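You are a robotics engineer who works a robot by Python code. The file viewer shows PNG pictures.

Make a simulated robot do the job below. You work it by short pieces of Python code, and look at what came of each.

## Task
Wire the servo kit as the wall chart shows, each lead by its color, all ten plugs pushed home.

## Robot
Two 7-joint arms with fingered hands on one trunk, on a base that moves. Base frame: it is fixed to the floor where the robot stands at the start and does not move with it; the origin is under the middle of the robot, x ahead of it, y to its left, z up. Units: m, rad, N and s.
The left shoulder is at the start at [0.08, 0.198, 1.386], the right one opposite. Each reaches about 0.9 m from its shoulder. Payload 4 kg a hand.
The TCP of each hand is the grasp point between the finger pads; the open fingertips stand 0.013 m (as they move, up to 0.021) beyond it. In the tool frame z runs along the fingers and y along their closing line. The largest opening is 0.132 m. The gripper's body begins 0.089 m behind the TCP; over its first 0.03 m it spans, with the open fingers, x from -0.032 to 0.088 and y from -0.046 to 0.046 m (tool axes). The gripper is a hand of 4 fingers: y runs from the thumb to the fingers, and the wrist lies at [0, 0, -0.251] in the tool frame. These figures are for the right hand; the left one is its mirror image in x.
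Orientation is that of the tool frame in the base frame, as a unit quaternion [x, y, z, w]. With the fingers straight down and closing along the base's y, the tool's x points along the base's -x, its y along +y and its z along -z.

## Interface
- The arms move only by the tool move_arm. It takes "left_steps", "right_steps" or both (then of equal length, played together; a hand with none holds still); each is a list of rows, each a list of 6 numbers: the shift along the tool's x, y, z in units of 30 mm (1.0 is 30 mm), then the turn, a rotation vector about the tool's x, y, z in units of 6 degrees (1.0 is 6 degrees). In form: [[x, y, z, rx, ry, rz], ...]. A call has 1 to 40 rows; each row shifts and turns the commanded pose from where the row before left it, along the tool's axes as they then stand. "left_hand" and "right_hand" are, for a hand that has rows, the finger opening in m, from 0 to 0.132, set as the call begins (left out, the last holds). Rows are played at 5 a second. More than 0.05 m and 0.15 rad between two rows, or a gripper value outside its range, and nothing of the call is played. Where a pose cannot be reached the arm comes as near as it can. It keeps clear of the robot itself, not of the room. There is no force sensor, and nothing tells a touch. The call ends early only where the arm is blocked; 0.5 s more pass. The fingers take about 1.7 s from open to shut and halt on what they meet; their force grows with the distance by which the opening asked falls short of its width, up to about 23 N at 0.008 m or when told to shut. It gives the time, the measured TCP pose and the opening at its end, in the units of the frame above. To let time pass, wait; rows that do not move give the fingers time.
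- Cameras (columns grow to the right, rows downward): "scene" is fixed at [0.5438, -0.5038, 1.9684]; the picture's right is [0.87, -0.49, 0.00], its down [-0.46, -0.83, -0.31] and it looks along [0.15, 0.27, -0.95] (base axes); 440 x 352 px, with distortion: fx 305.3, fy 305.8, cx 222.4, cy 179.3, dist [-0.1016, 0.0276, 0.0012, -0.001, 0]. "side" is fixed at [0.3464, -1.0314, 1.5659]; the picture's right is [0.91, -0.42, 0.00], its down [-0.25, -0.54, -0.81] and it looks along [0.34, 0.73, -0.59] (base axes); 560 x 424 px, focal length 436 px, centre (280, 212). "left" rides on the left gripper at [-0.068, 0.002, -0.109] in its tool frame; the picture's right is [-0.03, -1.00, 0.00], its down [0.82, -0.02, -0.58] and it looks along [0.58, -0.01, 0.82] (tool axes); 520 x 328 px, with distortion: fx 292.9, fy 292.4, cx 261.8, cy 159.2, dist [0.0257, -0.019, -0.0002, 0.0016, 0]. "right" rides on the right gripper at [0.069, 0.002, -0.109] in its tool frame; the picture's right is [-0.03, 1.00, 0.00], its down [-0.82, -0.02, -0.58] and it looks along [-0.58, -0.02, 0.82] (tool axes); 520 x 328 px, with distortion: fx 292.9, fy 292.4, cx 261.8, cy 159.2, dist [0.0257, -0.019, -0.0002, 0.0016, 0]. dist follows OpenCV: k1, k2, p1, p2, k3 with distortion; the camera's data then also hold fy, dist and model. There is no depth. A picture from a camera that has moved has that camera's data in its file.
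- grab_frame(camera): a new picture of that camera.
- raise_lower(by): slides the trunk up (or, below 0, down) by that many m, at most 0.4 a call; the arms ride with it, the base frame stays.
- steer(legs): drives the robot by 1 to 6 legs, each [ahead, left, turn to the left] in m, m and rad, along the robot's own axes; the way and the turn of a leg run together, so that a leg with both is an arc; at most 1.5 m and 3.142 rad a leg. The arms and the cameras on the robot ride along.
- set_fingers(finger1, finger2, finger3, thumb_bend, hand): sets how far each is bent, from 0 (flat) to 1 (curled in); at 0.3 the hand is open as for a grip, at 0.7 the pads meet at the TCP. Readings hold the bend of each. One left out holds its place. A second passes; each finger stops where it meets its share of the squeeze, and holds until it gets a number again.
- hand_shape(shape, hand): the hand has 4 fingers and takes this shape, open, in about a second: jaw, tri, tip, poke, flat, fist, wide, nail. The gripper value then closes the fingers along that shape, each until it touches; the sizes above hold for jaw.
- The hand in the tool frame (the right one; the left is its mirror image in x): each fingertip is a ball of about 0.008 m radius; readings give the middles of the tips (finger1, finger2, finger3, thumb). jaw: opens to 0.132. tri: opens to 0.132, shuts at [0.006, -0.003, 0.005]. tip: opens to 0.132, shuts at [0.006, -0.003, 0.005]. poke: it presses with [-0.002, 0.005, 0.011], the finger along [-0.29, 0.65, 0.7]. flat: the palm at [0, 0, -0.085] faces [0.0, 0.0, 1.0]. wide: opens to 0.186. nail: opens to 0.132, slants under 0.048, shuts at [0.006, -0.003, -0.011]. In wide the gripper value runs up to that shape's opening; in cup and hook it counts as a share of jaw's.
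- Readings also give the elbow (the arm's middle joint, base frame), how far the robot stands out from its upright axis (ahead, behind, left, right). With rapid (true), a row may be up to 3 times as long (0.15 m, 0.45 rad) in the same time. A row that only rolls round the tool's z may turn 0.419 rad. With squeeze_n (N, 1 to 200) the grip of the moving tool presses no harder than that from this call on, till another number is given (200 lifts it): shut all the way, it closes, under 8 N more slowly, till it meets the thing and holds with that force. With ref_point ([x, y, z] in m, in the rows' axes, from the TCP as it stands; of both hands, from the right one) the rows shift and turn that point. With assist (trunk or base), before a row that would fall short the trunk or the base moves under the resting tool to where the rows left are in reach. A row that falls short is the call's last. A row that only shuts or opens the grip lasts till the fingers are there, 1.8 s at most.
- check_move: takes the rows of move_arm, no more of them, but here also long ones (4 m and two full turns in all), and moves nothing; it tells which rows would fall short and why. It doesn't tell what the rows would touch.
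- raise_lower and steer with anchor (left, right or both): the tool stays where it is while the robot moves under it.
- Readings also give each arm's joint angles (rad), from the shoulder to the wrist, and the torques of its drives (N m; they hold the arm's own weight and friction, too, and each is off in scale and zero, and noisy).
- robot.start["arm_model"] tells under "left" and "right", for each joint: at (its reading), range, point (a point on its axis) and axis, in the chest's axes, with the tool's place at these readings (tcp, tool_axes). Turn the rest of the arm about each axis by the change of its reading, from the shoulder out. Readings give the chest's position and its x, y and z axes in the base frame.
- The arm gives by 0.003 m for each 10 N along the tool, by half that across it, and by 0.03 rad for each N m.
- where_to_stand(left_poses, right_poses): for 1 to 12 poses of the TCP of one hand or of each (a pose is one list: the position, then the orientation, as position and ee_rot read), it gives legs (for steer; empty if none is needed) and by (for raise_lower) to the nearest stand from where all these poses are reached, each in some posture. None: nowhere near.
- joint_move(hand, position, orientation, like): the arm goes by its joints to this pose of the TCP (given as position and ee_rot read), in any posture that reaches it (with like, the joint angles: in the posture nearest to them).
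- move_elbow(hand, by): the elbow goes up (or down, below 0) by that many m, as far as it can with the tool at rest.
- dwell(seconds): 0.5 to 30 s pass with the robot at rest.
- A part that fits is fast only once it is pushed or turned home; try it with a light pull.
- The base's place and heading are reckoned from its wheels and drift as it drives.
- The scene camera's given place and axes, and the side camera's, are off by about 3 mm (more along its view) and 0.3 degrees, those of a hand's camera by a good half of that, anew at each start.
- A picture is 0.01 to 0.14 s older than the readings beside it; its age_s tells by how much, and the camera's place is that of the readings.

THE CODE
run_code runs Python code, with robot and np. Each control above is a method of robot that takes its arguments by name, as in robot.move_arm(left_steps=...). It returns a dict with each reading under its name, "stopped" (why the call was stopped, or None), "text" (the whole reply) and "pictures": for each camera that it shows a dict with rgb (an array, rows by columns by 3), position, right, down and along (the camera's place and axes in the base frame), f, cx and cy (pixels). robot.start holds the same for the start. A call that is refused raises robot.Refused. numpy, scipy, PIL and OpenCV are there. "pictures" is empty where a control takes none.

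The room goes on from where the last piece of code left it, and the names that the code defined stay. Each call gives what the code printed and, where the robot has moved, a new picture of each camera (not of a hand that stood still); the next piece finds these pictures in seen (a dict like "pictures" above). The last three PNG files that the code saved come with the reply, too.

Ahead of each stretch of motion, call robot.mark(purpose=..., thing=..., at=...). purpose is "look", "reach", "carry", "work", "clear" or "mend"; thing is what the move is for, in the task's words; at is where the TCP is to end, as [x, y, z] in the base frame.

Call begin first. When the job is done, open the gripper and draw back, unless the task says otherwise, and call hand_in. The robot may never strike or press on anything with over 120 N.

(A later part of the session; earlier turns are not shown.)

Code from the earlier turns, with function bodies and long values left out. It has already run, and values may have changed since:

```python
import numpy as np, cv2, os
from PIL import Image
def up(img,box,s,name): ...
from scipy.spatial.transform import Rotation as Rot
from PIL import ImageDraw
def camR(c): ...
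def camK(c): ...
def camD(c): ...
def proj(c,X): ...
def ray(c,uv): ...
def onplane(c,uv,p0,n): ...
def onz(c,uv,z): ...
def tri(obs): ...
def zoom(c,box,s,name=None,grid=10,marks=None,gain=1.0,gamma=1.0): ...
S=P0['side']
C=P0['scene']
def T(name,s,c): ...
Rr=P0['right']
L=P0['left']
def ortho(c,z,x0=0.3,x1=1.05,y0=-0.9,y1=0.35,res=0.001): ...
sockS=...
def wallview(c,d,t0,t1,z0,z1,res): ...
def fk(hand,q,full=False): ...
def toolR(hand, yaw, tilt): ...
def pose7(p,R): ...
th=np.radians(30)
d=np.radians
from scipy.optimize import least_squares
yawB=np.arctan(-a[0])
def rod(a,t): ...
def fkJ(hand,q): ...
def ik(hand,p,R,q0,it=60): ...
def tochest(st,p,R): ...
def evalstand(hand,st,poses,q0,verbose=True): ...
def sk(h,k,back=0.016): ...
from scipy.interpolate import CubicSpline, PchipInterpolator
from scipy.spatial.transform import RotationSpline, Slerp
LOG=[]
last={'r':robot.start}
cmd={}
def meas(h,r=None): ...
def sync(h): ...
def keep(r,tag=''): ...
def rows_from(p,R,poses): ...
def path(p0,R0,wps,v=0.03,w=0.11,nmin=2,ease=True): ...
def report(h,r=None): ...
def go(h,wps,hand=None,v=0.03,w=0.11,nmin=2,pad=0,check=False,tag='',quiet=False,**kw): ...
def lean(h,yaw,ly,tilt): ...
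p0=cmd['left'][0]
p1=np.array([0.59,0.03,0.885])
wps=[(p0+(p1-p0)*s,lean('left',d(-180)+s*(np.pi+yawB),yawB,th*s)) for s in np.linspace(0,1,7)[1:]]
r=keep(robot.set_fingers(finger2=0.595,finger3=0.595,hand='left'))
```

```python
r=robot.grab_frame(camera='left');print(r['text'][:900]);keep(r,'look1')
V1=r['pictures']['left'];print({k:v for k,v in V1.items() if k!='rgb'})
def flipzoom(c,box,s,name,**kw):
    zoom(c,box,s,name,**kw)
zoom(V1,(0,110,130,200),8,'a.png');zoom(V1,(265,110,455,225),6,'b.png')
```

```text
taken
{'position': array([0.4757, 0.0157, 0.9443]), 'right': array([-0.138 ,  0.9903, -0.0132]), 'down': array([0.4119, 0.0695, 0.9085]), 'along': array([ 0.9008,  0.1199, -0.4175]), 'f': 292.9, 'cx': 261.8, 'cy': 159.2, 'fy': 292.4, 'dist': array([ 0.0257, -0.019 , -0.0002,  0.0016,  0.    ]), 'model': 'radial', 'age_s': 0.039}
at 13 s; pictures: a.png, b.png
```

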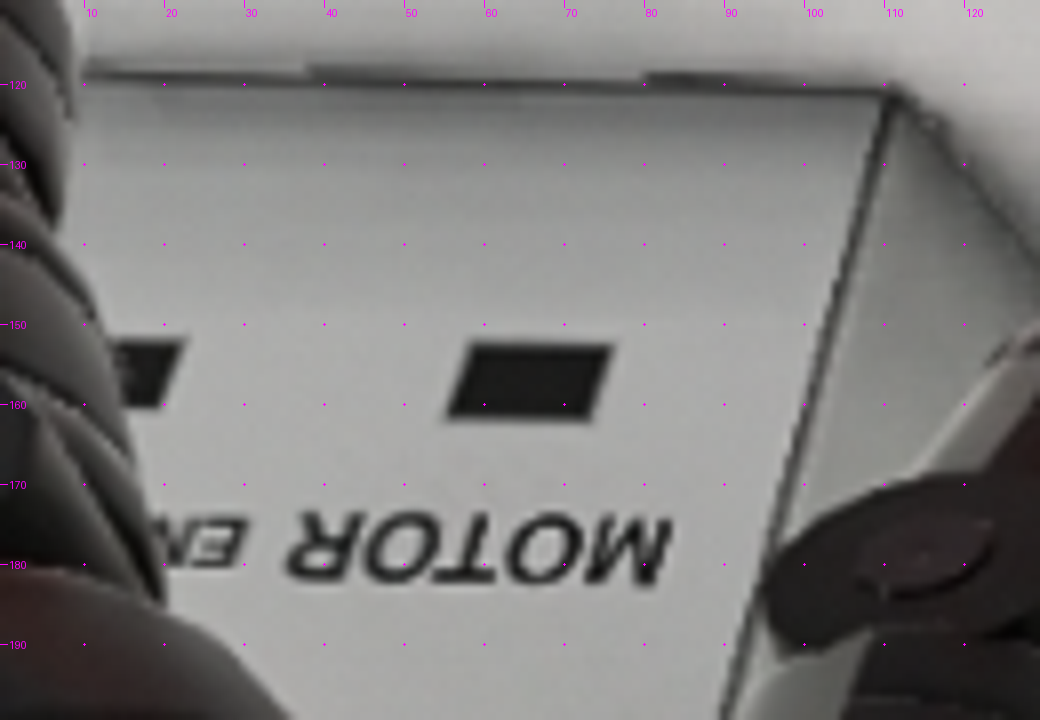

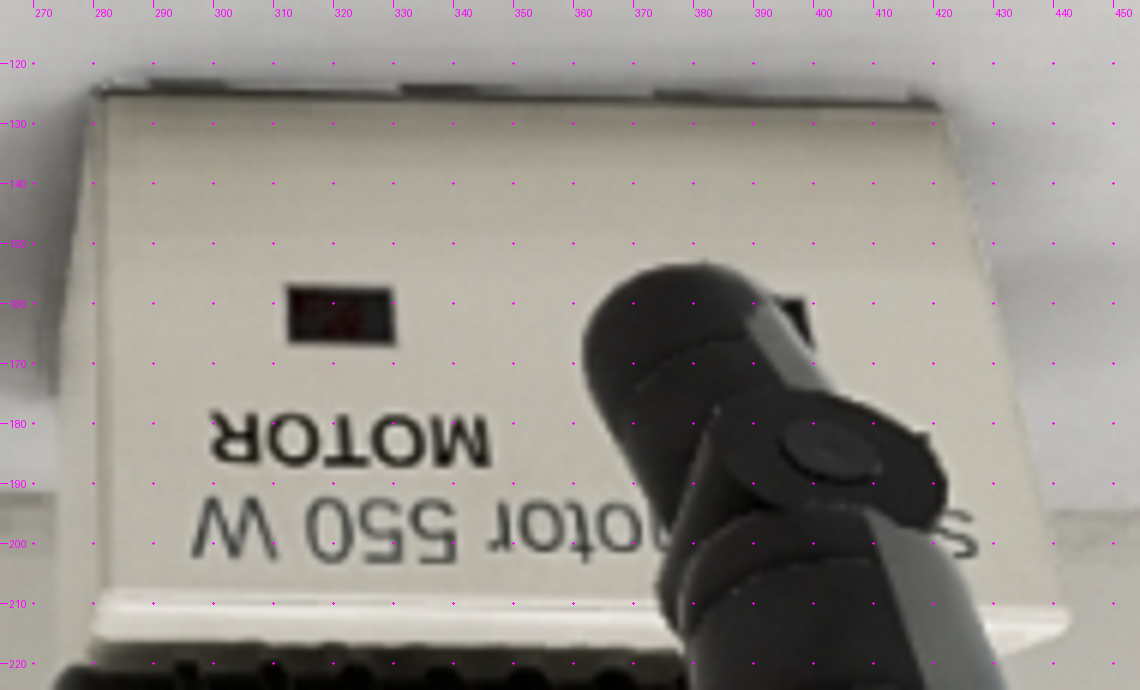

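```python
print(r.keys())
last['r']=LOG[-2][1]
PIN={'left':np.array([0.018,0,0.005]),'right':np.array([-0.018,0,0.005])}
th=d(20)
def at(h,pin,yaw,tilt=None):
    R=toolR(h,yaw,th if tilt is None else tilt);return (np.array(pin,float)-R@PIN[h],R)
def pinch(h,r=None):
    p,R=meas(h,r);return p+R@PIN[h]
wps=[at('left',[0.549,0.175,0.83],d(91))]
go('left',wps,check=True)
r=go('left',wps,w=0.13,tag='hover_k1');print(r['left_fingertips'],r['left_bend'])
```

```text
dict_keys(['stopped', 'text', 'taken', 'pictures'])
16 rows every row is in reach
left fingertips at the last pose, as now bent (base frame): [[0.65, 0.138, 0.834], [0.605, 0.179, 0.825], [0.489, 0.177, 0.825], [0.447, 0.134, 0.835]]
left t 16.3 stop None p [0.5473 0.1591 0.8281] err mm [-2.   2.7 -0.4] rot err [-0.0022 -0.0014  0.0067] open 0.1878 q [0.049, 0.094, -0.033, 1.909, 1.782, 2.508, 1.986] chest z 1.3124
[[-0.018, 0.1018, -0.0127], [0.0185, 0.0265, 0.0052], [0.0186, -0.0259, 0.005], [-0.0183, -0.1009, -0.015]] [0.02, 0.59, 0.59, 0.0]
at 16 s; pictures: scene, left, side
```

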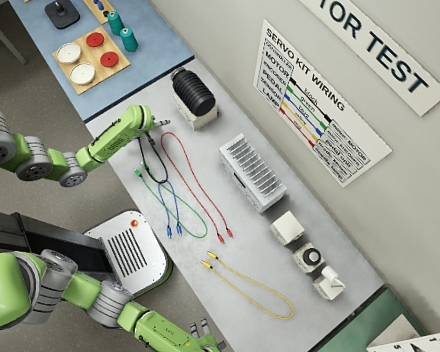

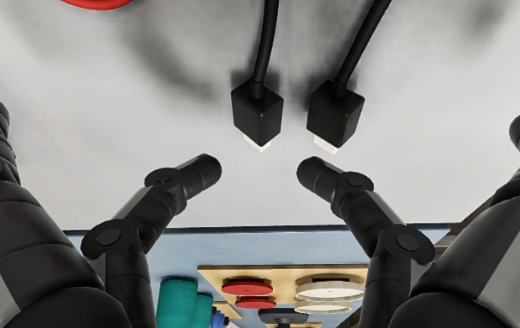

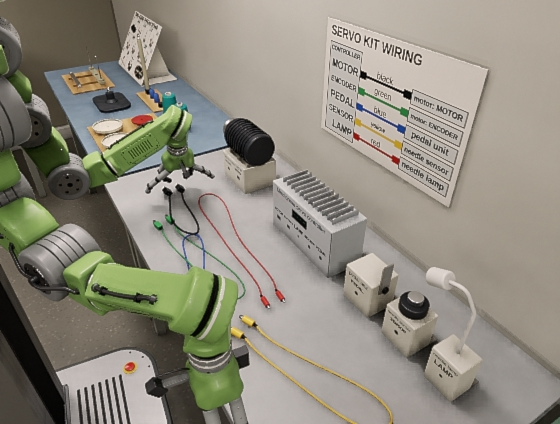

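```python
def zf(c,box,s,name=None,grid=10,marks=None,lines=None,gain=1.0,gamma=1.0):
    # upright (turned 180 deg) zoom of a hand camera picture, labels in true pixel coordinates
    img=c['rgb'];x0,y0,x1,y1=[int(v) for v in box];x0=max(x0,0);y0=max(y0,0);x1=min(x1,img.shape[1]);y1=min(y1,img.shape[0])
    a=np.clip(img[y0:y1,x0:x1].astype(float)/255*gain,0,1)**gamma
    im=Image.fromarray((a[::-1,::-1]*255).astype(np.uint8)).resize(((x1-x0)*s,(y1-y0)*s),Image.BICUBIC);dr=ImageDraw.Draw(im)
    f=lambda u,v:((x1-u-.5)*s,(y1-v-.5)*s)
    if grid:
        for x in range((x0//grid+1)*grid,x1,grid):
            X=f(x,0)[0];dr.line([(X,0),(X,7)],fill=(255,0,255));dr.text((X+2,7),str(x),fill=(255,0,255))
            for y in range((y0//grid+1)*grid,y1,grid):
                Y=f(x,y)[1];dr.point([(X,Y),(X+1,Y),(X,Y+1),(X-1,Y),(X,Y-1)],fill=(255,0,255))
        for y in range((y0//grid+1)*grid,y1,grid):
            Y=f(0,y)[1];dr.line([(0,Y),(7,Y)],fill=(255,0,255));dr.text((9,Y-5),str(y),fill=(255,0,255))
    if marks is not None:
        for m in np.atleast_2d(marks):
            X,Y=f(*m);dr.line([(X-5,Y),(X+5,Y)],fill=(0,255,255));dr.line([(X,Y-5),(X,Y+5)],fill=(0,255,255))
    for ln in (lines or []):
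        col=(0,255,0)
        if isinstance(ln,tuple): ln,col=ln
        dr.line([f(*m) for m in ln],fill=col)
    if name: im.save(name)
    print('zf',name,'u=%.1f-X/%d v=%.1f-Y/%d'%(x1-.5,s,y1-.5,s))
    return im
V2=r['pictures']['left']
zf(V2,(220,60,380,170),8,'a.png',gamma=0.5)
zoom(r['pictures']['side'],(150,170,200,240),14,'b.png',gamma=0.6)
```

```text
Traceback (most recent call last):
  File "code14", line 25, in <module>
    V2=r['pictures']['left']
       ~~~~~~~~~~~~~^^^^^^^^
KeyError: 'left'
at 16 s; pictures: none, as the robot has not moved
```

```python
print(r['pictures'].keys(),seen.keys())
V2=seen['left'];S2=seen['side']
zf(V2,(220,60,380,170),8,'a.png',gamma=0.5)
zoom(S2,(150,170,200,240),14,'b.png',gamma=0.6)
```

```text
dict_keys([]) dict_keys(['scene', 'right', 'left', 'side'])
zf a.png u=379.5-X/8 v=169.5-Y/8
at 16 s; pictures: a.png, b.png
```

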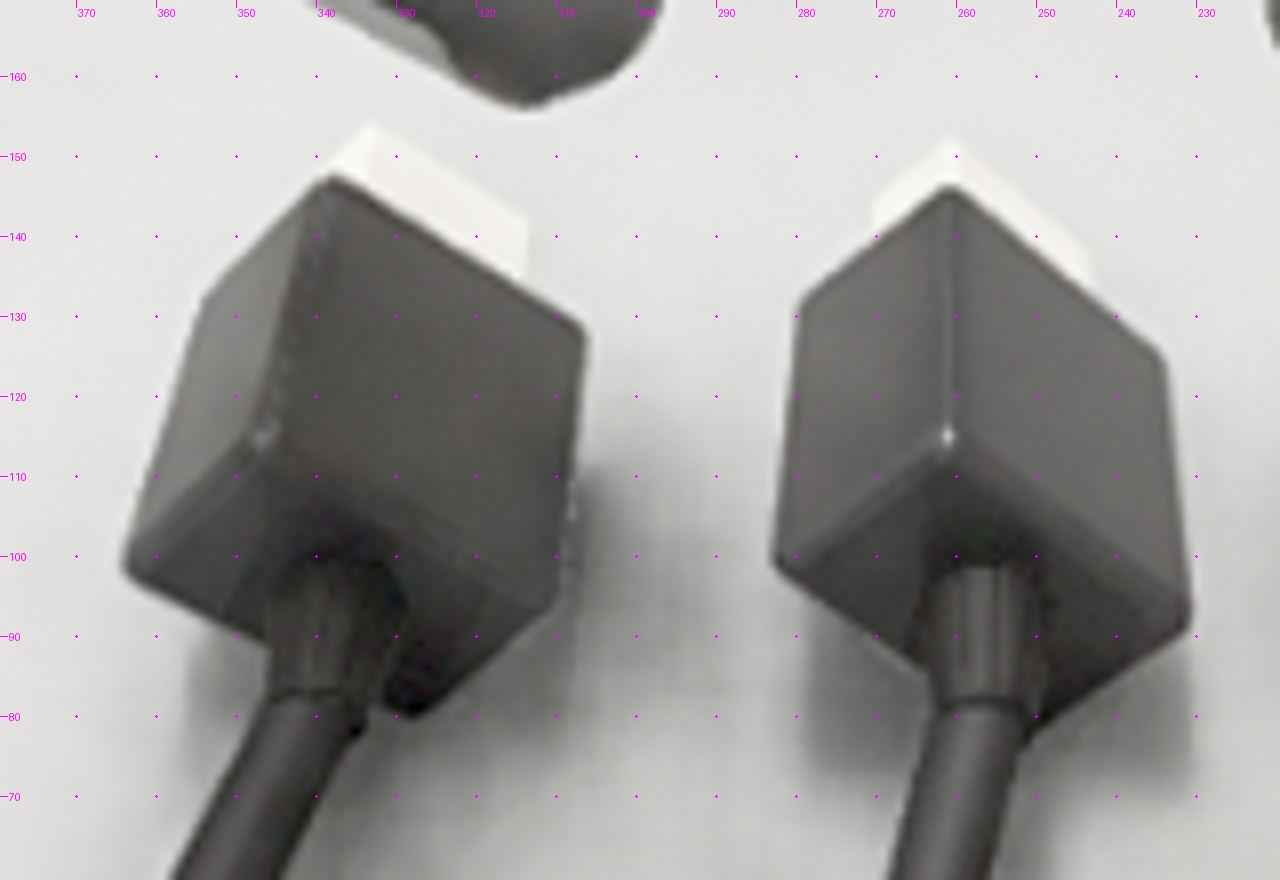

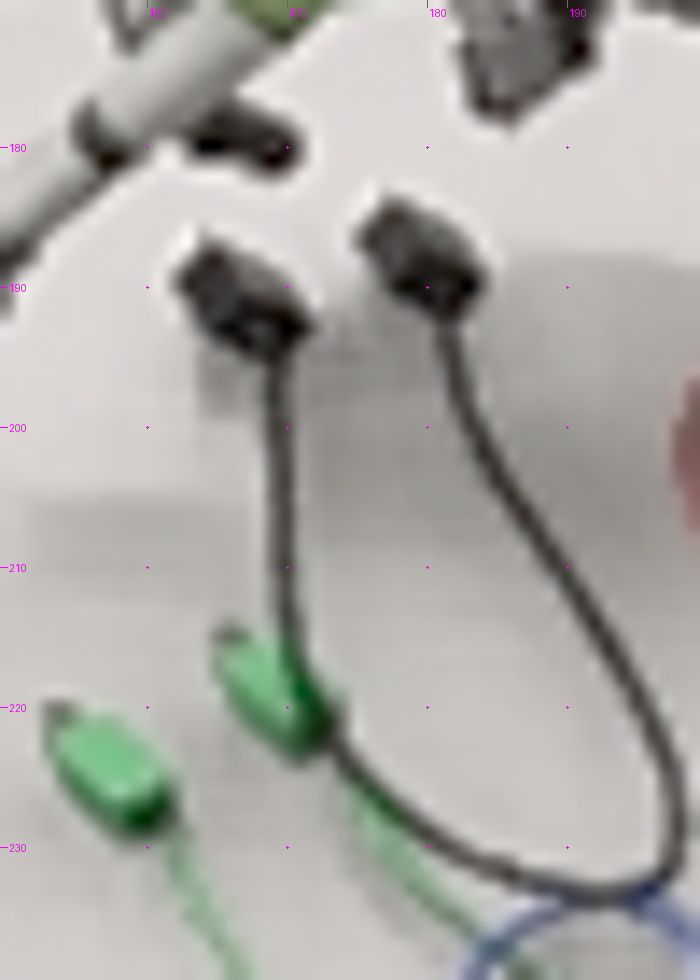

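```python
from scipy.spatial import ConvexHull
from scipy.ndimage import map_coordinates, gaussian_filter
def fib(n):
    i=np.arange(n)+.5;ph=np.arccos(1-2*i/n);t=np.pi*(1+5**.5)*i;return np.stack([np.cos(t)*np.sin(ph),np.sin(t)*np.sin(ph),np.cos(ph)],1)
_SP=fib(150)
def boxpts(x0,x1,W,H,rho=0):
    c=np.array([[x,y,z] for x in(x0+rho,x1-rho) for y in(-W/2+rho,W/2-rho) for z in(-H/2+rho,H/2-rho)])
    if rho==0:return c
    return (c[:,None]+rho*_SP[None]).reshape(-1,3)
def cylpts(x0,x1,D0,D1=None,n=64):
    D1=D0 if D1 is None else D1;a=np.linspace(0,2*np.pi,n,endpoint=False)
    return np.vstack([np.stack([np.full(n,x),D/2*np.cos(a),D/2*np.sin(a)],1) for x,D in((x0,D0),(x1,D1))])
def plugR(yaw,pitch,roll): return Rot.from_euler('ZYX',[yaw,pitch,roll]).as_matrix()
def fproj(c,X):
    Xc=(np.atleast_2d(X)-c['position'])@camR(c).T;x=Xc[:,0]/Xc[:,2];y=Xc[:,1]/Xc[:,2];k1,k2,p1,p2,k3=camD(c);r2=x*x+y*y;g=1+k1*r2+k2*r2*r2
    return np.stack([c['f']*(x*g+2*p1*x*y+p2*(r2+2*x*x))+c['cx'],c.get('fy',c['f'])*(y*g+p1*(r2+2*y*y)+2*p2*x*y)+c['cy']],1)
def hull(c,X):
    uv=fproj(c,X);return uv[ConvexHull(uv).vertices]
def closed(h): return np.vstack([h,h[:1]])
def sdist(h,P):
    a=h;b=np.roll(h,-1,0);e=b-a;L=np.linalg.norm(e,axis=1)+1e-12;n=np.stack([e[:,1],-e[:,0]],1)/L[:,None]
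    return ((P[:,None]-a[None])*n[None]).sum(2).max(1)
def samples(h,step=1.5):
    hh=closed(h);s=np.r_[0,np.cumsum(np.linalg.norm(np.diff(hh,axis=0),axis=1))];t=np.arange(0,s[-1],step)
    f=lambda t:np.stack([np.interp(t%s[-1],s,hh[:,0]),np.interp(t%s[-1],s,hh[:,1])],1)
    tg=f(t+.7)-f(t-.7);tg/=np.linalg.norm(tg,axis=1)[:,None];return f(t),np.stack([tg[:,1],-tg[:,0]],1)
def edges(F,h,rng=3,thr=8,step=1.5):
    # F: float picture that is HIGH inside the thing; returns sub-pixel edge points
    P,N=samples(h,step);t=np.arange(-rng-1,rng+1.01,0.25);Q=P[:,None]+t[None,:,None]*N[:,None]
    v=map_coordinates(F,[Q[...,1],Q[...,0]],order=3,mode='nearest');g=(v[:,:-4]-v[:,4:]);tt=t[2:-2];out=[]
    for i in range(len(P)):
        j=np.argmax(g[i])
        if g[i,j]>thr and 0<j<len(tt)-1:
            a,b,c_=g[i,j-1:j+2];o=0.5*(a-c_)/(a-2*b+c_-1e-12);out.append(P[i]+(tt[j]+o*.25)*N[i])
    return np.array(out).reshape(-1,2)
gray=lambda c:c['rgb'].astype(float).mean(2)
# corner fit, farther black plug and nearer one
obsK={'far':{(0,1,1):(260.8,146.8),(0,1,-1):(280,131.5),(0,-1,1):(233.6,125),(1,1,1):(261,114),(1,1,-1):(283.5,99),(1,-1,1):(230,92)},
      'near':{(0,1,1):(338,148),(0,1,-1):(354.5,132),(0,-1,1):(306,129),(1,1,1):(346.5,114.5),(1,1,-1):(364.7,98),(1,-1,1):(309,95),(1,-1,-1):(328,79.2)}}
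ZT=0.775
def resK(x):
    W,H,Lb=x[:3];out=[]
    for i,k in enumerate(['far','near']):
        p=x[3+6*i:6+6*i];R=plugR(*x[6+6*i:9+6*i])
        for (a,b,c_),uv in obsK[k].items(): out+=list(fproj(V2,p+R@[-a*Lb,b*W/2,c_*H/2])[0]-uv)
        out.append(3000*(((boxpts(-Lb,0,W,H)@R.T)[:,2]+p[2]).min()-ZT)*(1 if i==0 else 0.3))
    W,H,Lb=x[:3]
    return np.array(out)
s=least_squares(resK,[.024,.017,.032,.549,.21,.789,d(90),0,d(38),.506,.205,.789,d(90),0,d(31)]);x=s.x
print(x[:3],x[3:6],np.degrees(x[6:9]),x[9:12],np.degrees(x[12:15]),np.round(s.fun,1))
xK=x.copy()
# finger joints in the tool frame
p,R=meas('left')
for uv in [(163,178),(106,238),(356,183),(409,243)]:
    X=onplane(V2,uv,p+R@[0.009,0,0],R[:,0]);print(R.T@(X-p))
tips=np.array(last['r']['left_fingertips'])
zf(V2,(130,60,400,260),4,'a.png',gamma=0.5,lines=[closed(hull(V2,p+R@t+0.008*fib(400))) for t in tips[1:3]]+[closed(hull(V2,x[3+6*i:6+6*i]+boxpts(-x[2],0,x[0],x[1])@plugR(*x[6+6*i:9+6*i]).T)) for i in (0,1)])
```

```text
[0.0238 0.0168 0.0269] [0.5493 0.1944 0.7896] [91.9089 -0.4819 44.4838] [0.5044 0.1928 0.7904] [95.6329 -2.2161 43.0875] [-0.2 -0.   0.2  0.1 -0.1  0.2  0.   0.5 -0.2 -0.5  0.2 -0.2 -0.   0.2  0.2  0.   0.  -0.1 -0.4 -0.1  0.2 -0.  -0.3  0.2 -0.2 -0.2  0.5  0.1]
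[ 0.009   0.0408 -0.0153]
[ 0.009   0.0505 -0.0467]
[ 0.009  -0.0392 -0.0163]
[ 0.009  -0.0485 -0.0468]
zf a.png u=399.5-X/4 v=259.5-Y/4
at 16 s; pictures: a.png
```

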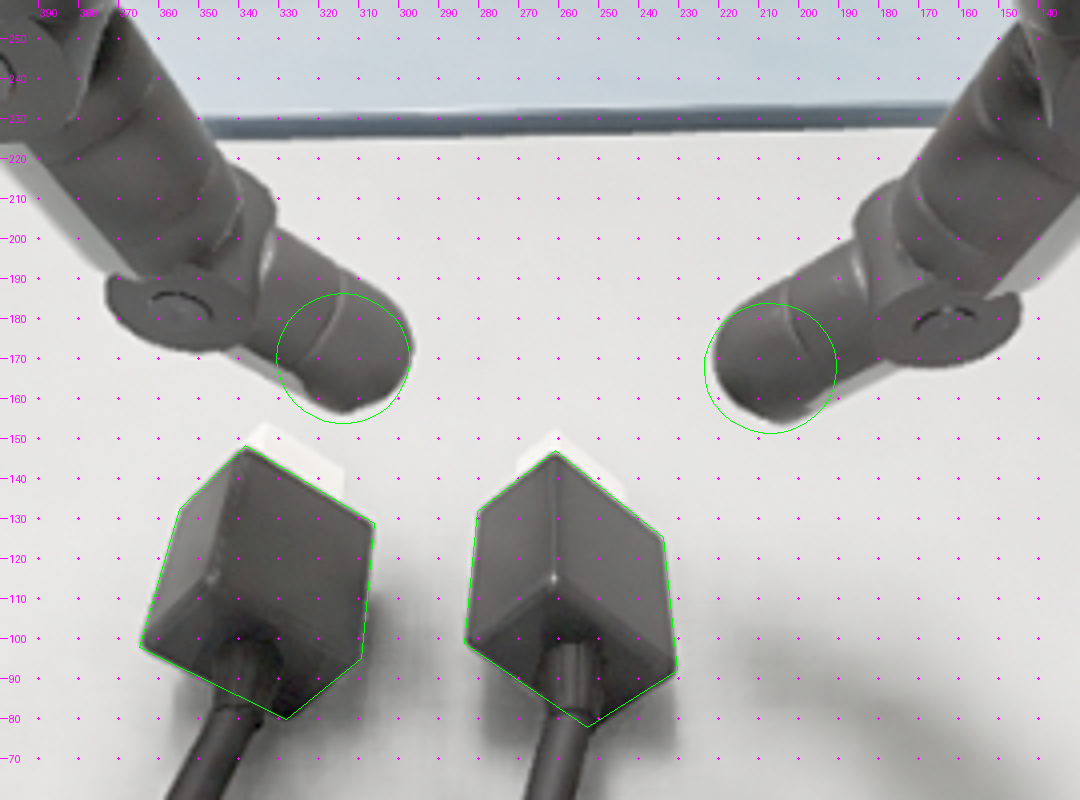

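```python
robot.mark(purpose='reach',thing='black lead, first plug (tip it flat for the pinch)',at=[0.573,0.17,0.81])
def snap(h,tag=''):
    v=robot.grab_frame(camera=h)['pictures'][h];v=dict(v);v['r']=last['r'];v['cmd']=cmd[h];VIEWS[tag or len(VIEWS)]=v;return v
VIEWS={'V1':V1,'V2':V2}
def goto(h,pin,yaw,tilt=None,via=(),**kw):
    # shifts the commanded pose by what the measured pose still lacks
    pm,Rm=meas(h);pc,Rc=cmd[h];dp=pc-pm;dR=Rc@Rm.T
    wps=[(p+dp,dR@R) for p,R in list(via)+[at(h,pin,yaw,tilt)]]
    r=go(h,wps,**kw);print('pinch',pinch(h));return r
r=goto('left',[0.573,0.183,0.821],d(92),v=0.015)
V3=snap('left','V3')
zf(V3,(250,90,450,220),6,'a.png',gamma=0.5,lines=[closed(hull(V3,xK[3+6*i:6+6*i]+boxpts(-xK[2],0,xK[0],xK[1])@plugR(*xK[6+6*i:9+6*i]).T)) for i in (0,1)])
```

```text
left t 17.2 stop None p [0.5734 0.1617 0.8197] err mm [-2.3  0.  -0.3] rot err [-0.0046  0.0018  0.0025] open 0.1878 q [0.056, 0.183, -0.061, 1.798, 1.85, 2.423, 2.066] chest z 1.3126
pinch [0.5728 0.1803 0.8211]
zf a.png u=449.5-X/6 v=219.5-Y/6
at 17 s; pictures: scene, left, side, a.png
```

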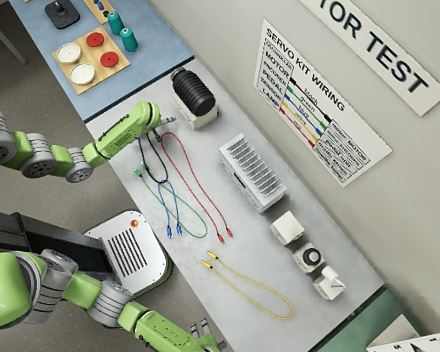

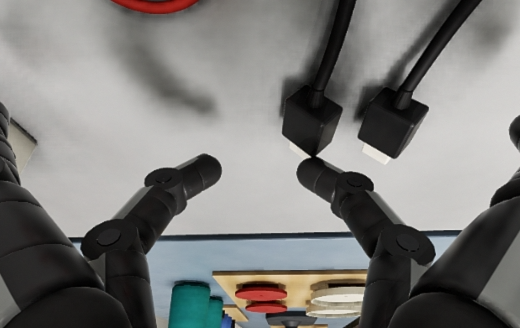

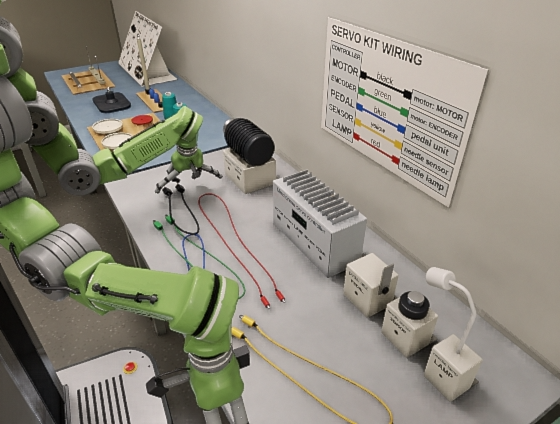

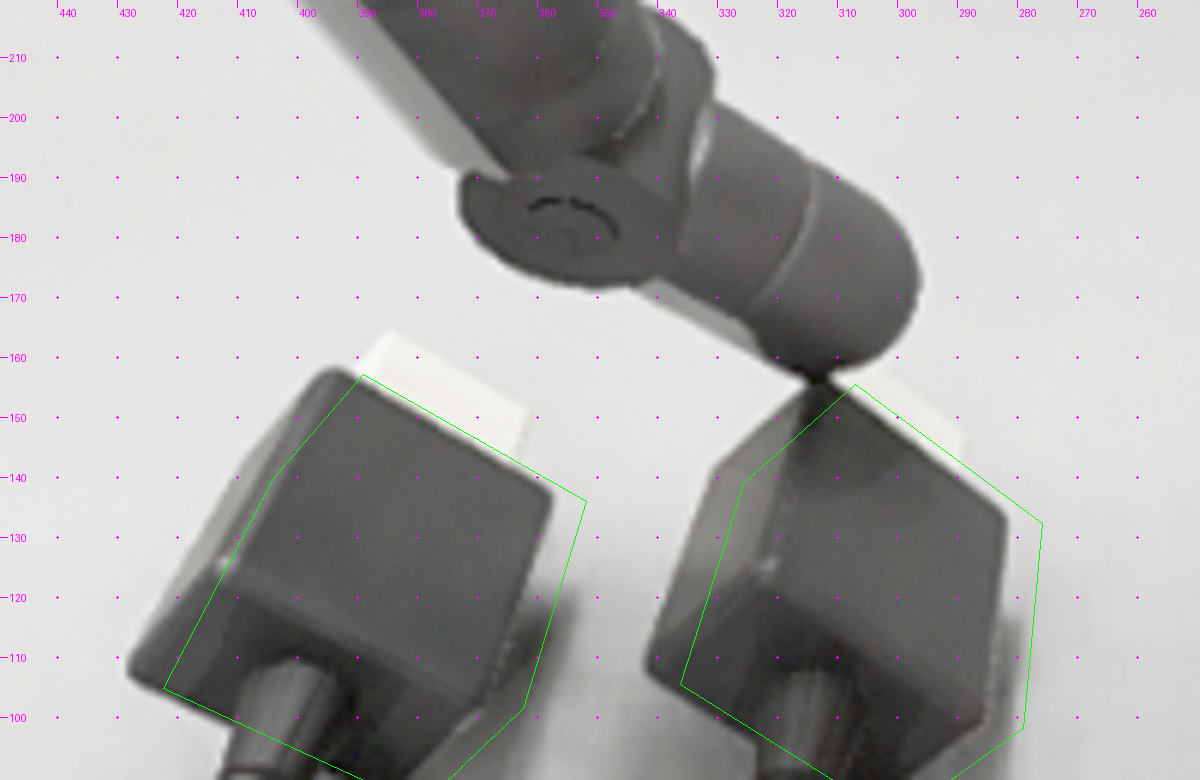

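```python
for nm,v in [('V2',V2),('V3',V3),('seen',seen['left'])]: print(nm,v['position'],v['right'],v['down'],v['along'],v['age_s'])
def track(A,B,mask=None,n=300,init=None):
    a=cv2.cvtColor(A['rgb'],cv2.COLOR_RGB2GRAY);b=cv2.cvtColor(B['rgb'],cv2.COLOR_RGB2GRAY)
    p=cv2.goodFeaturesToTrack(a,n,0.02,4,mask=mask)
    p1=None if init is None else np.array([init(u) for u in p[:,0]],np.float32)[:,None]
    q,st,er=cv2.calcOpticalFlowPyrLK(a,b,p,p1,winSize=(11,11),maxLevel=2,flags=0 if init is None else cv2.OPTFLOW_USE_INITIAL_FLOW)
    ok=(st.ravel()==1)&(er.ravel()<12);return p[ok,0],q[ok,0]
m=np.zeros((328,520),np.uint8);m[255:322,165:365]=255
a,b=track(V2,V3,m,init=lambda u:u+[14,5])
for u,w in list(zip(a,b))[:25]:
    X,e=tri([(V2,u),(V3,w)]);print(u,w-u,X,e[0])
for u,w in [((260.8,146.8),(313,157)),((233.6,125),(281.3,134)),((283.5,99),(342.5,109)),((338,148),(394.3,158.8)),((306,129),(357,137.8)),((364.7,98),(429,108))]:
    print(tri([(V2,u),(V3,w)]))
for tag,rr in LOG[-6:]:
    if 'left_joint angles' in rr:
        p,R,_,_=fkJ('left',rr['left_joint angles']);Rc=np.array(rr['chest axes']).T;print(tag,Rc@p+rr['chest position'],rr['left_position'],rr['chest position'],rr['left_ee_rot'])
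```

```text
V2 [0.5511 0.0576 0.9086] [-0.9989 -0.0451 -0.0099] [-0.0339  0.5731  0.8188] [-0.0312  0.8182 -0.5741] 0.021
V3 [0.5784 0.0624 0.899 ] [-0.9986 -0.0532 -0.0052] [-0.0347  0.5689  0.8217] [-0.0408  0.8206 -0.5699] 0.042
seen [0.5784 0.0624 0.899 ] [-0.9986 -0.0532 -0.0052] [-0.0347  0.5689  0.8217] [-0.0408  0.8206 -0.5699] 0.042
Traceback (most recent call last):
  File "code18", line 10, in <module>
    a,b=track(V2,V3,m,init=lambda u:u+[14,5])
        ~~~~~^^^^^^^^^^^^^^^^^^^^^^^^^^^^^^^^
  File "code18", line 7, in track
    q,st,er=cv2.calcOpticalFlowPyrLK(a,b,p,p1,winSize=(11,11),maxLevel=2,flags=0 if init is None else cv2.OPTFLOW_USE_INITIAL_FLOW)
            ~~~~~~~~~~~~~~~~~~~~~~~~^^^^^^^^^^^^^^^^^^^^^^^^^^^^^^^^^^^^^^^^^^^^^^^^^^^^^^^^^^^^^^^^^^^^^^^^^^^^^^^^^^^^^^^^^^^^^^^
cv2.error: OpenCV(4.12.0) :-1: error: (-5:Bad argument) in function 'calcOpticalFlowPyrLK'
> Overload resolution failed:
>  - Layout of the output array nextPts is incompatible with cv::Mat
>  - Expected Ptr<cv::UMat> for argument 'nextPts'
at 17 s; pictures: none, as the robot has not moved
```

```python
def track(A,B,mask=None,n=300,init=None):
    a=cv2.cvtColor(np.ascontiguousarray(A['rgb']),cv2.COLOR_RGB2GRAY);b=cv2.cvtColor(np.ascontiguousarray(B['rgb']),cv2.COLOR_RGB2GRAY)
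    p=cv2.goodFeaturesToTrack(a,n,0.02,4,mask=mask)
    p1=None if init is None else np.array([init(u) for u in p[:,0]],np.float32).reshape(-1,1,2).copy()
    q,st,er=cv2.calcOpticalFlowPyrLK(a,b,p,p1,winSize=(11,11),maxLevel=2,flags=0 if init is None else cv2.OPTFLOW_USE_INITIAL_FLOW)
    ok=(st.ravel()==1)&(er.ravel()<12);return p[ok,0],q[ok,0]
a,b=track(V2,V3,m,init=lambda u:u+[14,5])
for u,w in list(zip(a,b))[:25]:
    X,e=tri([(V2,u),(V3,w)]);print(u,w-u,X,e[0])
for u,w in [((260.8,146.8),(313,157)),((233.6,125),(281.3,134)),((283.5,99),(342.5,109)),((338,148),(394.3,158.8)),((306,129),(357,137.8)),((364.7,98),(429,108))]:
    print(tri([(V2,u),(V3,w)]))
for tag,rr in LOG[-6:]:
    if 'left_joint angles' in rr:
        p,R,_,_=fkJ('left',rr['left_joint angles']);Rc=np.array(rr['chest axes']).T;print(tag,Rc@p+rr['chest position'],rr['left_position'],rr['chest position'],rr['left_ee_rot'])
```

```text
[225. 315.] [6.9271 3.03  ] [0.6105 0.9323 0.8018] [-0.2  0.4]
[197. 268.] [14.8556  5.6271] [0.6264 0.5    0.7951] [-0.2  0.4]
[308. 315.] [7.6033 3.4162] [0.3951 0.9087 0.8018] [-0.2  0.7]
[223. 287.] [13.7885  5.6684] [0.5911 0.5534 0.8095] [-0.2  0.5]
[221. 312.] [7.9113 3.2971] [0.6151 0.8523 0.8052] [-0.1  0.3]
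[236. 303.] [10.5264  4.6024] [0.5746 0.6926 0.8103] [-0.2  0.5]
[237. 297.] [10.647   4.4979] [0.5729 0.6825 0.8012] [-0.2  0.5]
[271. 288.] [14.3063  5.0339] [0.5147 0.5648 0.8069] [-0.1  0.3]
[313. 281.] [16.2241  5.608 ] [0.4546 0.5213 0.8048] [-0.1  0.5]
[214. 299.] [10.1612  3.6741] [0.6194 0.7077 0.8007] [-0.1  0.1]
[270. 281.] [14.2208  4.7999] [0.5164 0.5615 0.797 ] [-0.1  0.3]
[197. 293.] [12.6493  4.1719] [0.637  0.5966 0.8101] [ 0.  -0.1]
[223. 280.] [14.0503  5.4598] [0.591  0.5419 0.8016] [-0.2  0.4]
[226. 302.] [9.0654 3.755 ] [0.5991 0.7661 0.797 ] [-0.2  0.4]
[259. 314.] [7.4929 3.6354] [0.5227 0.8903 0.804 ] [-0.3  0.7]
[259. 310.] [7.4648 3.8025] [0.5233 0.8799 0.7966] [-0.3  0.7]
[296. 286.] [15.2502  5.2529] [0.4769 0.5456 0.8072] [-0.1  0.4]
[296. 280.] [15.2353  5.2906] [0.4773 0.5398 0.7997] [-0.1  0.4]
[211. 296.] [10.1627  3.6756] [0.6254 0.7021 0.7963] [-0.1  0.1]
[228. 280.] [14.527   5.2017] [0.5827 0.5349 0.8027] [-0.1  0.3]
[263. 280.] [14.2715  4.8376] [0.528  0.5566 0.7968] [-0.1  0.3]
[241. 318.] [6.2133 2.3985] [0.5698 1.0262 0.7971] [-0.1  0.3]
[196. 279.] [12.1948  4.9972] [0.6398 0.5831 0.7917] [-0.2  0.4]
[274. 319.] [7.1115 2.2379] [0.4778 0.9726 0.8039] [-0.1  0.2]
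[213. 313.] [8.7298 3.6173] [0.628  0.7955 0.8148] [-0.1  0.3]
(array([0.547 , 0.1801, 0.8147]), [array([-0. ,  0.1]), array([ 0. , -0.1])])
(array([0.5623, 0.1804, 0.8002]), [array([-0.1,  0.4]), array([ 0.1, -0.5])])
(array([0.5373, 0.1561, 0.8042]), [array([-0.2,  0.9]), array([ 0.2, -1. ])])
(array([0.5063, 0.1795, 0.8144]), [array([-0.1,  0.4]), array([ 0.1, -0.4])])
(array([0.5218, 0.1817, 0.8   ]), [array([-0.1,  0.3]), array([ 0.1, -0.3])])
(array([0.4986, 0.1541, 0.8036]), [array([-0.2,  0.9]), array([ 0.3, -0.9])])
look0 [0.5872 0.0325 0.885 ] [0.5883, 0.0308, 0.8841] [0.1124, -0.1418, 1.3124] [0.964, 0.057, 0.259, -0.016]
 [0.5872 0.0324 0.8851] [0.5885, 0.0308, 0.8841] [0.1124, -0.1419, 1.3124] [0.964, 0.057, 0.259, -0.016]
 [0.5872 0.0324 0.885 ] [0.5886, 0.0308, 0.8841] [0.1124, -0.1419, 1.3124] [0.964, 0.057, 0.259, -0.016]
hover_k1 [0.5461 0.1599 0.8286] [0.5473, 0.1591, 0.8281] [0.1129, -0.1416, 1.3124] [0.688, 0.705, 0.121, -0.123]
 [0.5739 0.1641 0.819 ] [0.5734, 0.1617, 0.8197] [0.1142, -0.1419, 1.3126] [0.686, 0.707, 0.119, -0.125]
at 17 s; pictures: none, as the robot has not moved
```

```python
from scipy.spatial import cKDTree
def colmask(c,col):
    a=c['rgb'].astype(float);r_,g,b=a[...,0],a[...,1],a[...,2]
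    return {'red':r_-np.maximum(g,b),'green':g-np.maximum(r_,b),'blue':b-np.maximum(r_,g*0.9),'yellow':np.minimum(r_,g)-b}[col]
def backz(c,uv,z):
    n=cv2.undistortPoints(np.array(uv,float).reshape(-1,1,2),camK(c),camD(c)).reshape(-1,2);D=np.c_[n,np.ones(len(n))]@camR(c)
    return c['position']+D*((z-c['position'][2])/D[:,2])[:,None]
def cpix(c,col,thr=60,box=None):
    m=colmask(c,col)>thr
    if box is not None:
        mm=np.zeros_like(m);mm[box[1]:box[3],box[0]:box[2]]=1;m&=mm
    v,u=np.nonzero(m);return np.c_[u,v]
A=cpix(V1,'red',box=(0,0,520,100))
for nm,V in [('V2',V2),('V3',V3)]:
    B=cpix(V,'red',box=(0,0,260,60))
    for z in np.arange(0.768,0.795,0.002):
        a=backz(V1,A,z);b=backz(V,B,z);print(nm,'%.3f'%z,'%.2f'%(1e3*cKDTree(a).query(b)[0].mean()),end=' | ')
    print()
print(tri([(V1,(65.6,157.3)),(S,sockS['cMOT'])]),tri([(V1,(321.2,162)),(S,sockS['mR'])]))
zoom(seen['side'],(140,160,220,215),12,'b.png',gamma=0.6,marks=[proj(S,meas('left')[0]+meas('left')[1]@np.array(t)) for t in last['r']['left_fingertips']])
im=Image.new('RGB',(700,700))
ims=[np.array(ortho(V,0.777,0.5,0.75,0.0,0.25,0.0005)) for V in (V1,V3,C)]
Image.fromarray(np.hstack(ims)).save('a.png')
```

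```text
V2 0.768 1.37 | V2 0.770 1.38 | V2 0.772 1.42 | V2 0.774 1.48 | V2 0.776 1.56 | V2 0.778 1.67 | V2 0.780 1.80 | V2 0.782 1.96 | V2 0.784 2.14 | V2 0.786 2.35 | V2 0.788 2.58 | V2 0.790 2.82 | V2 0.792 3.09 | V2 0.794 3.37 | 
V3 0.768 2.84 | V3 0.770 2.68 | V3 0.772 2.55 | V3 0.774 2.44 | V3 0.776 2.37 | V3 0.778 2.34 | V3 0.780 2.34 | V3 0.782 2.39 | V3 0.784 2.48 | V3 0.786 2.61 | V3 0.788 2.79 | V3 0.790 3.00 | V3 0.792 3.26 | V3 0.794 3.57 | 
(array([ 0.7561, -0.137 ,  0.8277]), [array([0.4, 0.8]), array([-0.1,  0.3])]) (array([0.7264, 0.108 , 0.8279]), [array([0.6, 1.3]), array([0. , 0.4])])
at 17 s; pictures: b.png, a.png
```

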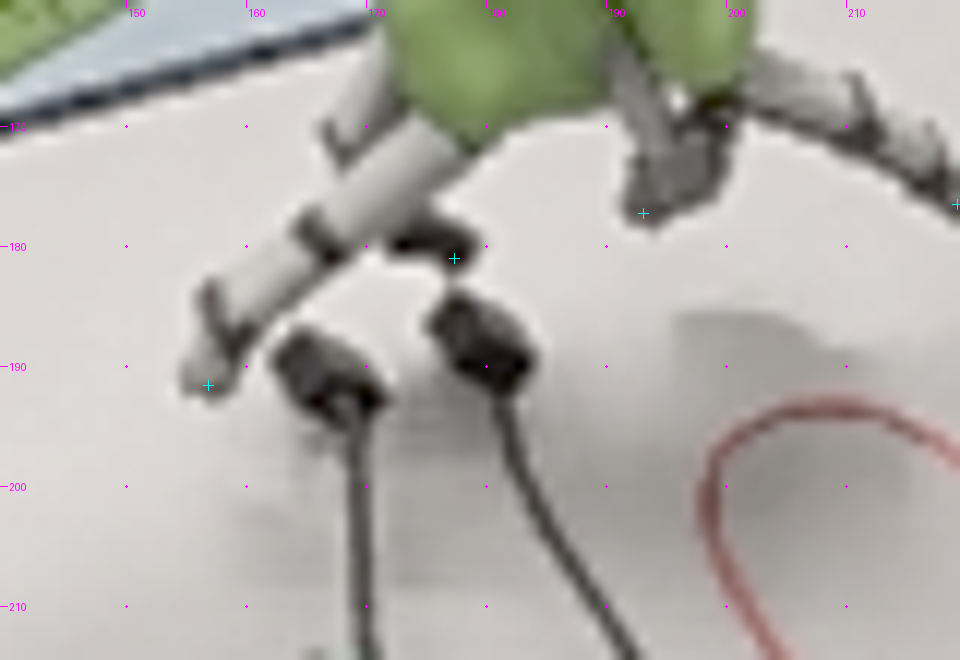

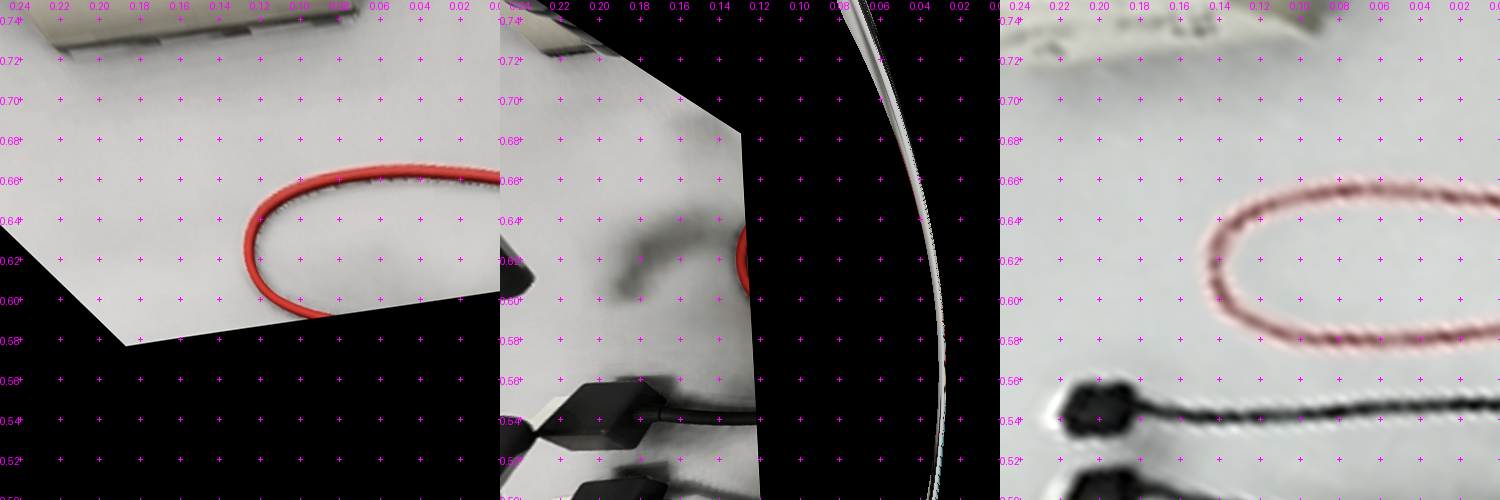

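```python
def blob(c,uv,rad=8,dark=True):
    g=gray(c);x0,y0=int(round(uv[0]))-rad,int(round(uv[1]))-rad;w=g[y0:y0+2*rad+1,x0:x0+2*rad+1]
    bg=np.median(np.r_[w[0],w[-1],w[:,0],w[:,-1]]);a=np.clip(bg-w,0,None);a=np.clip(a-0.25*a.max(),0,0.5*a.max());yy,xx=np.mgrid[:2*rad+1,:2*rad+1]
    return np.array([x0+(a*xx).sum()/a.sum(),y0+(a*yy).sum()/a.sum()])
sockS={k:blob(S,v,3) for k,v in sockS.items()};print(sockS)
def pert(c,x):
    c2=dict(c);R=camR(c);R2=R@Rot.from_rotvec(x[3:6]).as_matrix().T;c2['position']=np.array(c['position'])+x[:3];c2['right'],c2['down'],c2['along']=R2;return c2
S3=seen['side'];C3=seen['scene'];p3,R3=meas('left');tips3=[p3+R3@np.array(t) for t in last['r']['left_fingertips']]
cams={'S':(S,.003,.005),'C':(C,.003,.005),'V1':(V1,.0025,.004),'V2':(V2,.0025,.004),'V3':(V3,.0025,.004),'L':(L,.002,.004),'R':(Rr,.002,.004)}
obs={ # name: (kind, observations)
 'motFR':('t',{'S':(245,193),'C':(194,130),'V1':(280.5,125)}),
 'motFL':('t',{'S':(224.5,174),'V1':(420.7,127.5)}),
 'ctlFL':('t',{'S':(272.5,223.5),'V1':(111.3,121.5)}),
 'ctlFR':('t',{'S':(327.8,277),'C':(260.5,213)}),
 'pedFR':('t',{'S':(368,317.5),'C':(284,245.5)}),
 'y1':('p',{'S':(236.2,332.2),'C':(206.3,264),'R':(326,196.3)}),'y2':('p',{'S':(247.6,320.3),'C':(212,254.3),'R':(337,213.7)}),
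 'r1':('p',{'S':(264.8,301),'C':(220.3,238.3),'R':(357.5,238)}),'r2':('p',{'S':(279.8,295.3),'C':(229.2,232.6),'R':(355,254.3)}),
 'g1':('p',{'S':(157.4,224.6),'C':(137.3,172.2),'L':(324.5,49)}),
 'k1':('k',{'S':(179.6,188),'C':(144.3,130),'V2':(257,112.5),'V3':(312,121.8)}),'k2':('k',{'S':(166.7,190.7),'C':(135.6,134.8),'V2':(335.3,113.5),'V3':(393,123)}),
 'cTFL':('f',{'S':(272.5,180),'C':(218.3,148)}),'cTFR':('f',{'S':(331,233),'C':(263.5,207)}),'cTBR':('f',{'S':(366.5,218),'C':(286.5,188)}),
}
for k,v in sockS.items(): obs[k]=('s',{'S':tuple(v)})
obs['cMOT'][1]['V1']=tuple(blob(V1,(65.6,157.3),13));obs['mR'][1]['V1']=tuple(blob(V1,(321.2,162),13));print(obs['cMOT'],obs['mR'])
names=list(obs);cn=list(cams)
def X0(k):
    kind,o=obs[k]
    return onz(S,o['S'],{'t':.783,'p':.791,'k':.797,'f':.93,'s':.828}[kind])
x0=np.r_[np.zeros(6*len(cn)),np.concatenate([X0(k) for k in names]),.783,.828,yawB,.74]
def resBA(x):
    cs={k:pert(cams[k][0],x[6*i:6*i+6]) for i,k in enumerate(cn)};Pt=x[6*len(cn):-4].reshape(-1,3);zt,zs,yw,dw=x[-4:];out=[]
    for i,k in enumerate(cn): out+=list(x[6*i:6*i+3]/cams[k][1])+list(x[6*i+3:6*i+6]/cams[k][2])
    n=np.array([np.cos(yw),np.sin(yw),0])
    for X,k in zip(Pt,names):
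        kind,o=obs[k]
        for c,uv in o.items(): out+=list((fproj(cs[c],X)[0]-uv)/(0.25 if kind=='s' else 0.7))
        if kind=='t': out+=[(X[2]-zt)/.001,(X@n-dw)/.002]
        if kind=='p': out.append((X[2]-zt-.008)/.002)
        if kind=='k': out.append((X[2]-zt-.0135)/.001)
        if kind=='s': out+=[(X[2]-zs)/.0002,(X@n-dw)/.0003]
    for t,uv in [(tips3[2],(177.2,180.3)),(tips3[3],(156.8,191.2))]: out+=list((fproj(cs['S'],t)[0]-uv)/1.0)
    return np.array(out)
s=least_squares(resBA,x0,x_scale=1e-3);x=s.x;print(s.cost,x[-4:],np.degrees(x[-2]));cov=np.linalg.inv(s.jac.T@s.jac);print('sd',np.sqrt(np.diag(cov))[-4:])
for i,k in enumerate(cn):print(k,x[6*i:6*i+6])
BA={k:X for k,X in zip(names,x[6*len(cn):-4].reshape(-1,3))};print(*BA.items(),sep='\n')
camfix={k:x[6*i:6*i+6].copy() for i,k in enumerate(cn)};xBA=x.copy()
```

```text
{'mL': array([228.4652, 168.    ]), 'mR': array([238.0477, 176.8737]), 'cMOT': array([278.3415, 216.6367]), 'cENC': array([287.9271, 226.1692]), 'cLAMP': array([299.2153, 234.8236]), 'cSEN': array([308.6705, 246.1598]), 'cPED': array([319.8596, 257.5175]), 'ped': array([355.8024, 292.6415]), 'sen': array([395.7396, 331.7703]), 'lamp': array([440.1237, 375.2849])}
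('s', {'S': (np.float64(278.34147952443857), np.float64(216.63672391017172)), 'V1': (np.float64(65.77172500676072), np.float64(157.27782284926556))}) ('s', {'S': (np.float64(238.04766444232604), np.float64(176.87368922783602)), 'V1': (np.float64(321.2664521928372), np.float64(162.14609452618632))})
33.25485111830607 [0.7837 0.8256 0.1179 0.7372] 6.757919155042315
sd [0.0018 0.0017 0.003  0.0016]
S [-0.0001 -0.0031  0.0015 -0.0016 -0.0007  0.001 ]
C [ 0.0003 -0.0014 -0.0034 -0.0078  0.0009 -0.0044]
V1 [-0.0009  0.0018  0.0004  0.0017  0.0003  0.0003]
V2 [-0.0012  0.0007 -0.0006  0.      0.0004  0.0002]
V3 [ 0.0009 -0.0011  0.0001 -0.0003 -0.0001 -0.    ]
L [-0.      0.0001 -0.      0.0001  0.     -0.    ]
R [ 0.0009  0.0013  0.0014  0.0023 -0.0031  0.0005]
('motFR', array([0.7343, 0.0718, 0.7837]))
('motFL', array([0.7163, 0.217 , 0.7836]))
('ctlFL', array([ 0.755 , -0.1033,  0.7833]))
('ctlFR', array([ 0.7887, -0.3712,  0.784 ]))
('pedFR', array([ 0.8059, -0.523 ,  0.7841]))
('y1', array([ 0.5171, -0.4406,  0.7921]))
('y2', array([ 0.552 , -0.4208,  0.7921]))
('r1', array([ 0.6091, -0.3821,  0.7908]))
('r2', array([ 0.6493, -0.38  ,  0.7911]))
('g1', array([0.4428, 0.0157, 0.7917]))
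('k1', array([0.5483, 0.1725, 0.7973]))
('k2', array([0.5065, 0.1714, 0.7971]))
('cTFL', array([ 0.7544, -0.1068,  0.9315]))
('cTFR', array([ 0.782 , -0.3766,  0.9343]))
('cTBR', array([ 0.8914, -0.3585,  0.9304]))
('mL', array([0.7211, 0.1789, 0.8255]))
('mR', array([0.7292, 0.111 , 0.8256]))
('cMOT', array([ 0.7585, -0.1371,  0.8256]))
('cENC', array([ 0.7645, -0.1875,  0.8255]))
('cLAMP', array([ 0.771 , -0.2371,  0.8257]))
('cSEN', array([ 0.7763, -0.2863,  0.8256]))
('cPED', array([ 0.7821, -0.3364,  0.8255]))
('ped', array([ 0.7987, -0.4758,  0.8255]))
('sen', array([ 0.814 , -0.6047,  0.8255]))
('lamp', array([ 0.8281, -0.7236,  0.8255]))
at 17 s; pictures: none, as the robot has not moved
```

```python
ZT=0.7837;yawB=xBA[-2];nB=np.array([np.cos(yawB),np.sin(yawB),0]);tB=np.array([-np.sin(yawB),np.cos(yawB),0])
Sf=pert(S,camfix['S']);Cf=pert(C,camfix['C'])
def fixed(c,name):
    v=dict(Sf if name=='side' else Cf);v['rgb']=c['rgb'];return v
def shift(h,ds,**kw):
    # base-frame offsets from the commanded pose, orientation kept
    p,R=cmd[h];r=go(h,[(p+np.array(a,float),R) for a in ds],**kw);print('pinch',pinch(h));return r
robot.mark(purpose='work',thing='black lead, first plug (tip it flat)',at=[0.567,0.153,0.807])
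b0=pinch('left')+[-0.0259,0,0]
r=shift('left',[np.array(a)-b0 for a in [(0.5475,0.173,0.821),(0.539,0.172,0.8148),(0.5335,0.172,0.8092),(0.541,0.172,0.8088)]],v=0.005)
V4=snap('left','V4');zf(V4,(190,90,430,230),5,'a.png',gamma=0.5)
print(r['left_fingertips'],r['left_joint torques'])
```

```text
left t 19.4 stop None p [0.5671 0.1548 0.8069] err mm [-2.6  1.5 -0.8] rot err [-0.0029  0.0011 -0.0019] open 0.1878 q [0.031, 0.164, -0.073, 1.798, 1.88, 2.382, 2.128] chest z 1.3126
pinch [0.5666 0.1734 0.8083]
zf a.png u=429.5-X/5 v=229.5-Y/5
[[-0.018, 0.1018, -0.0127], [0.0185, 0.0265, 0.0052], [0.0186, -0.0259, 0.005], [-0.0183, -0.1009, -0.015]] [0.15, 9.33, 8.34, 7.13, -0.35, -0.12, 0.14]
at 20 s; pictures: scene, left, side, a.png
```

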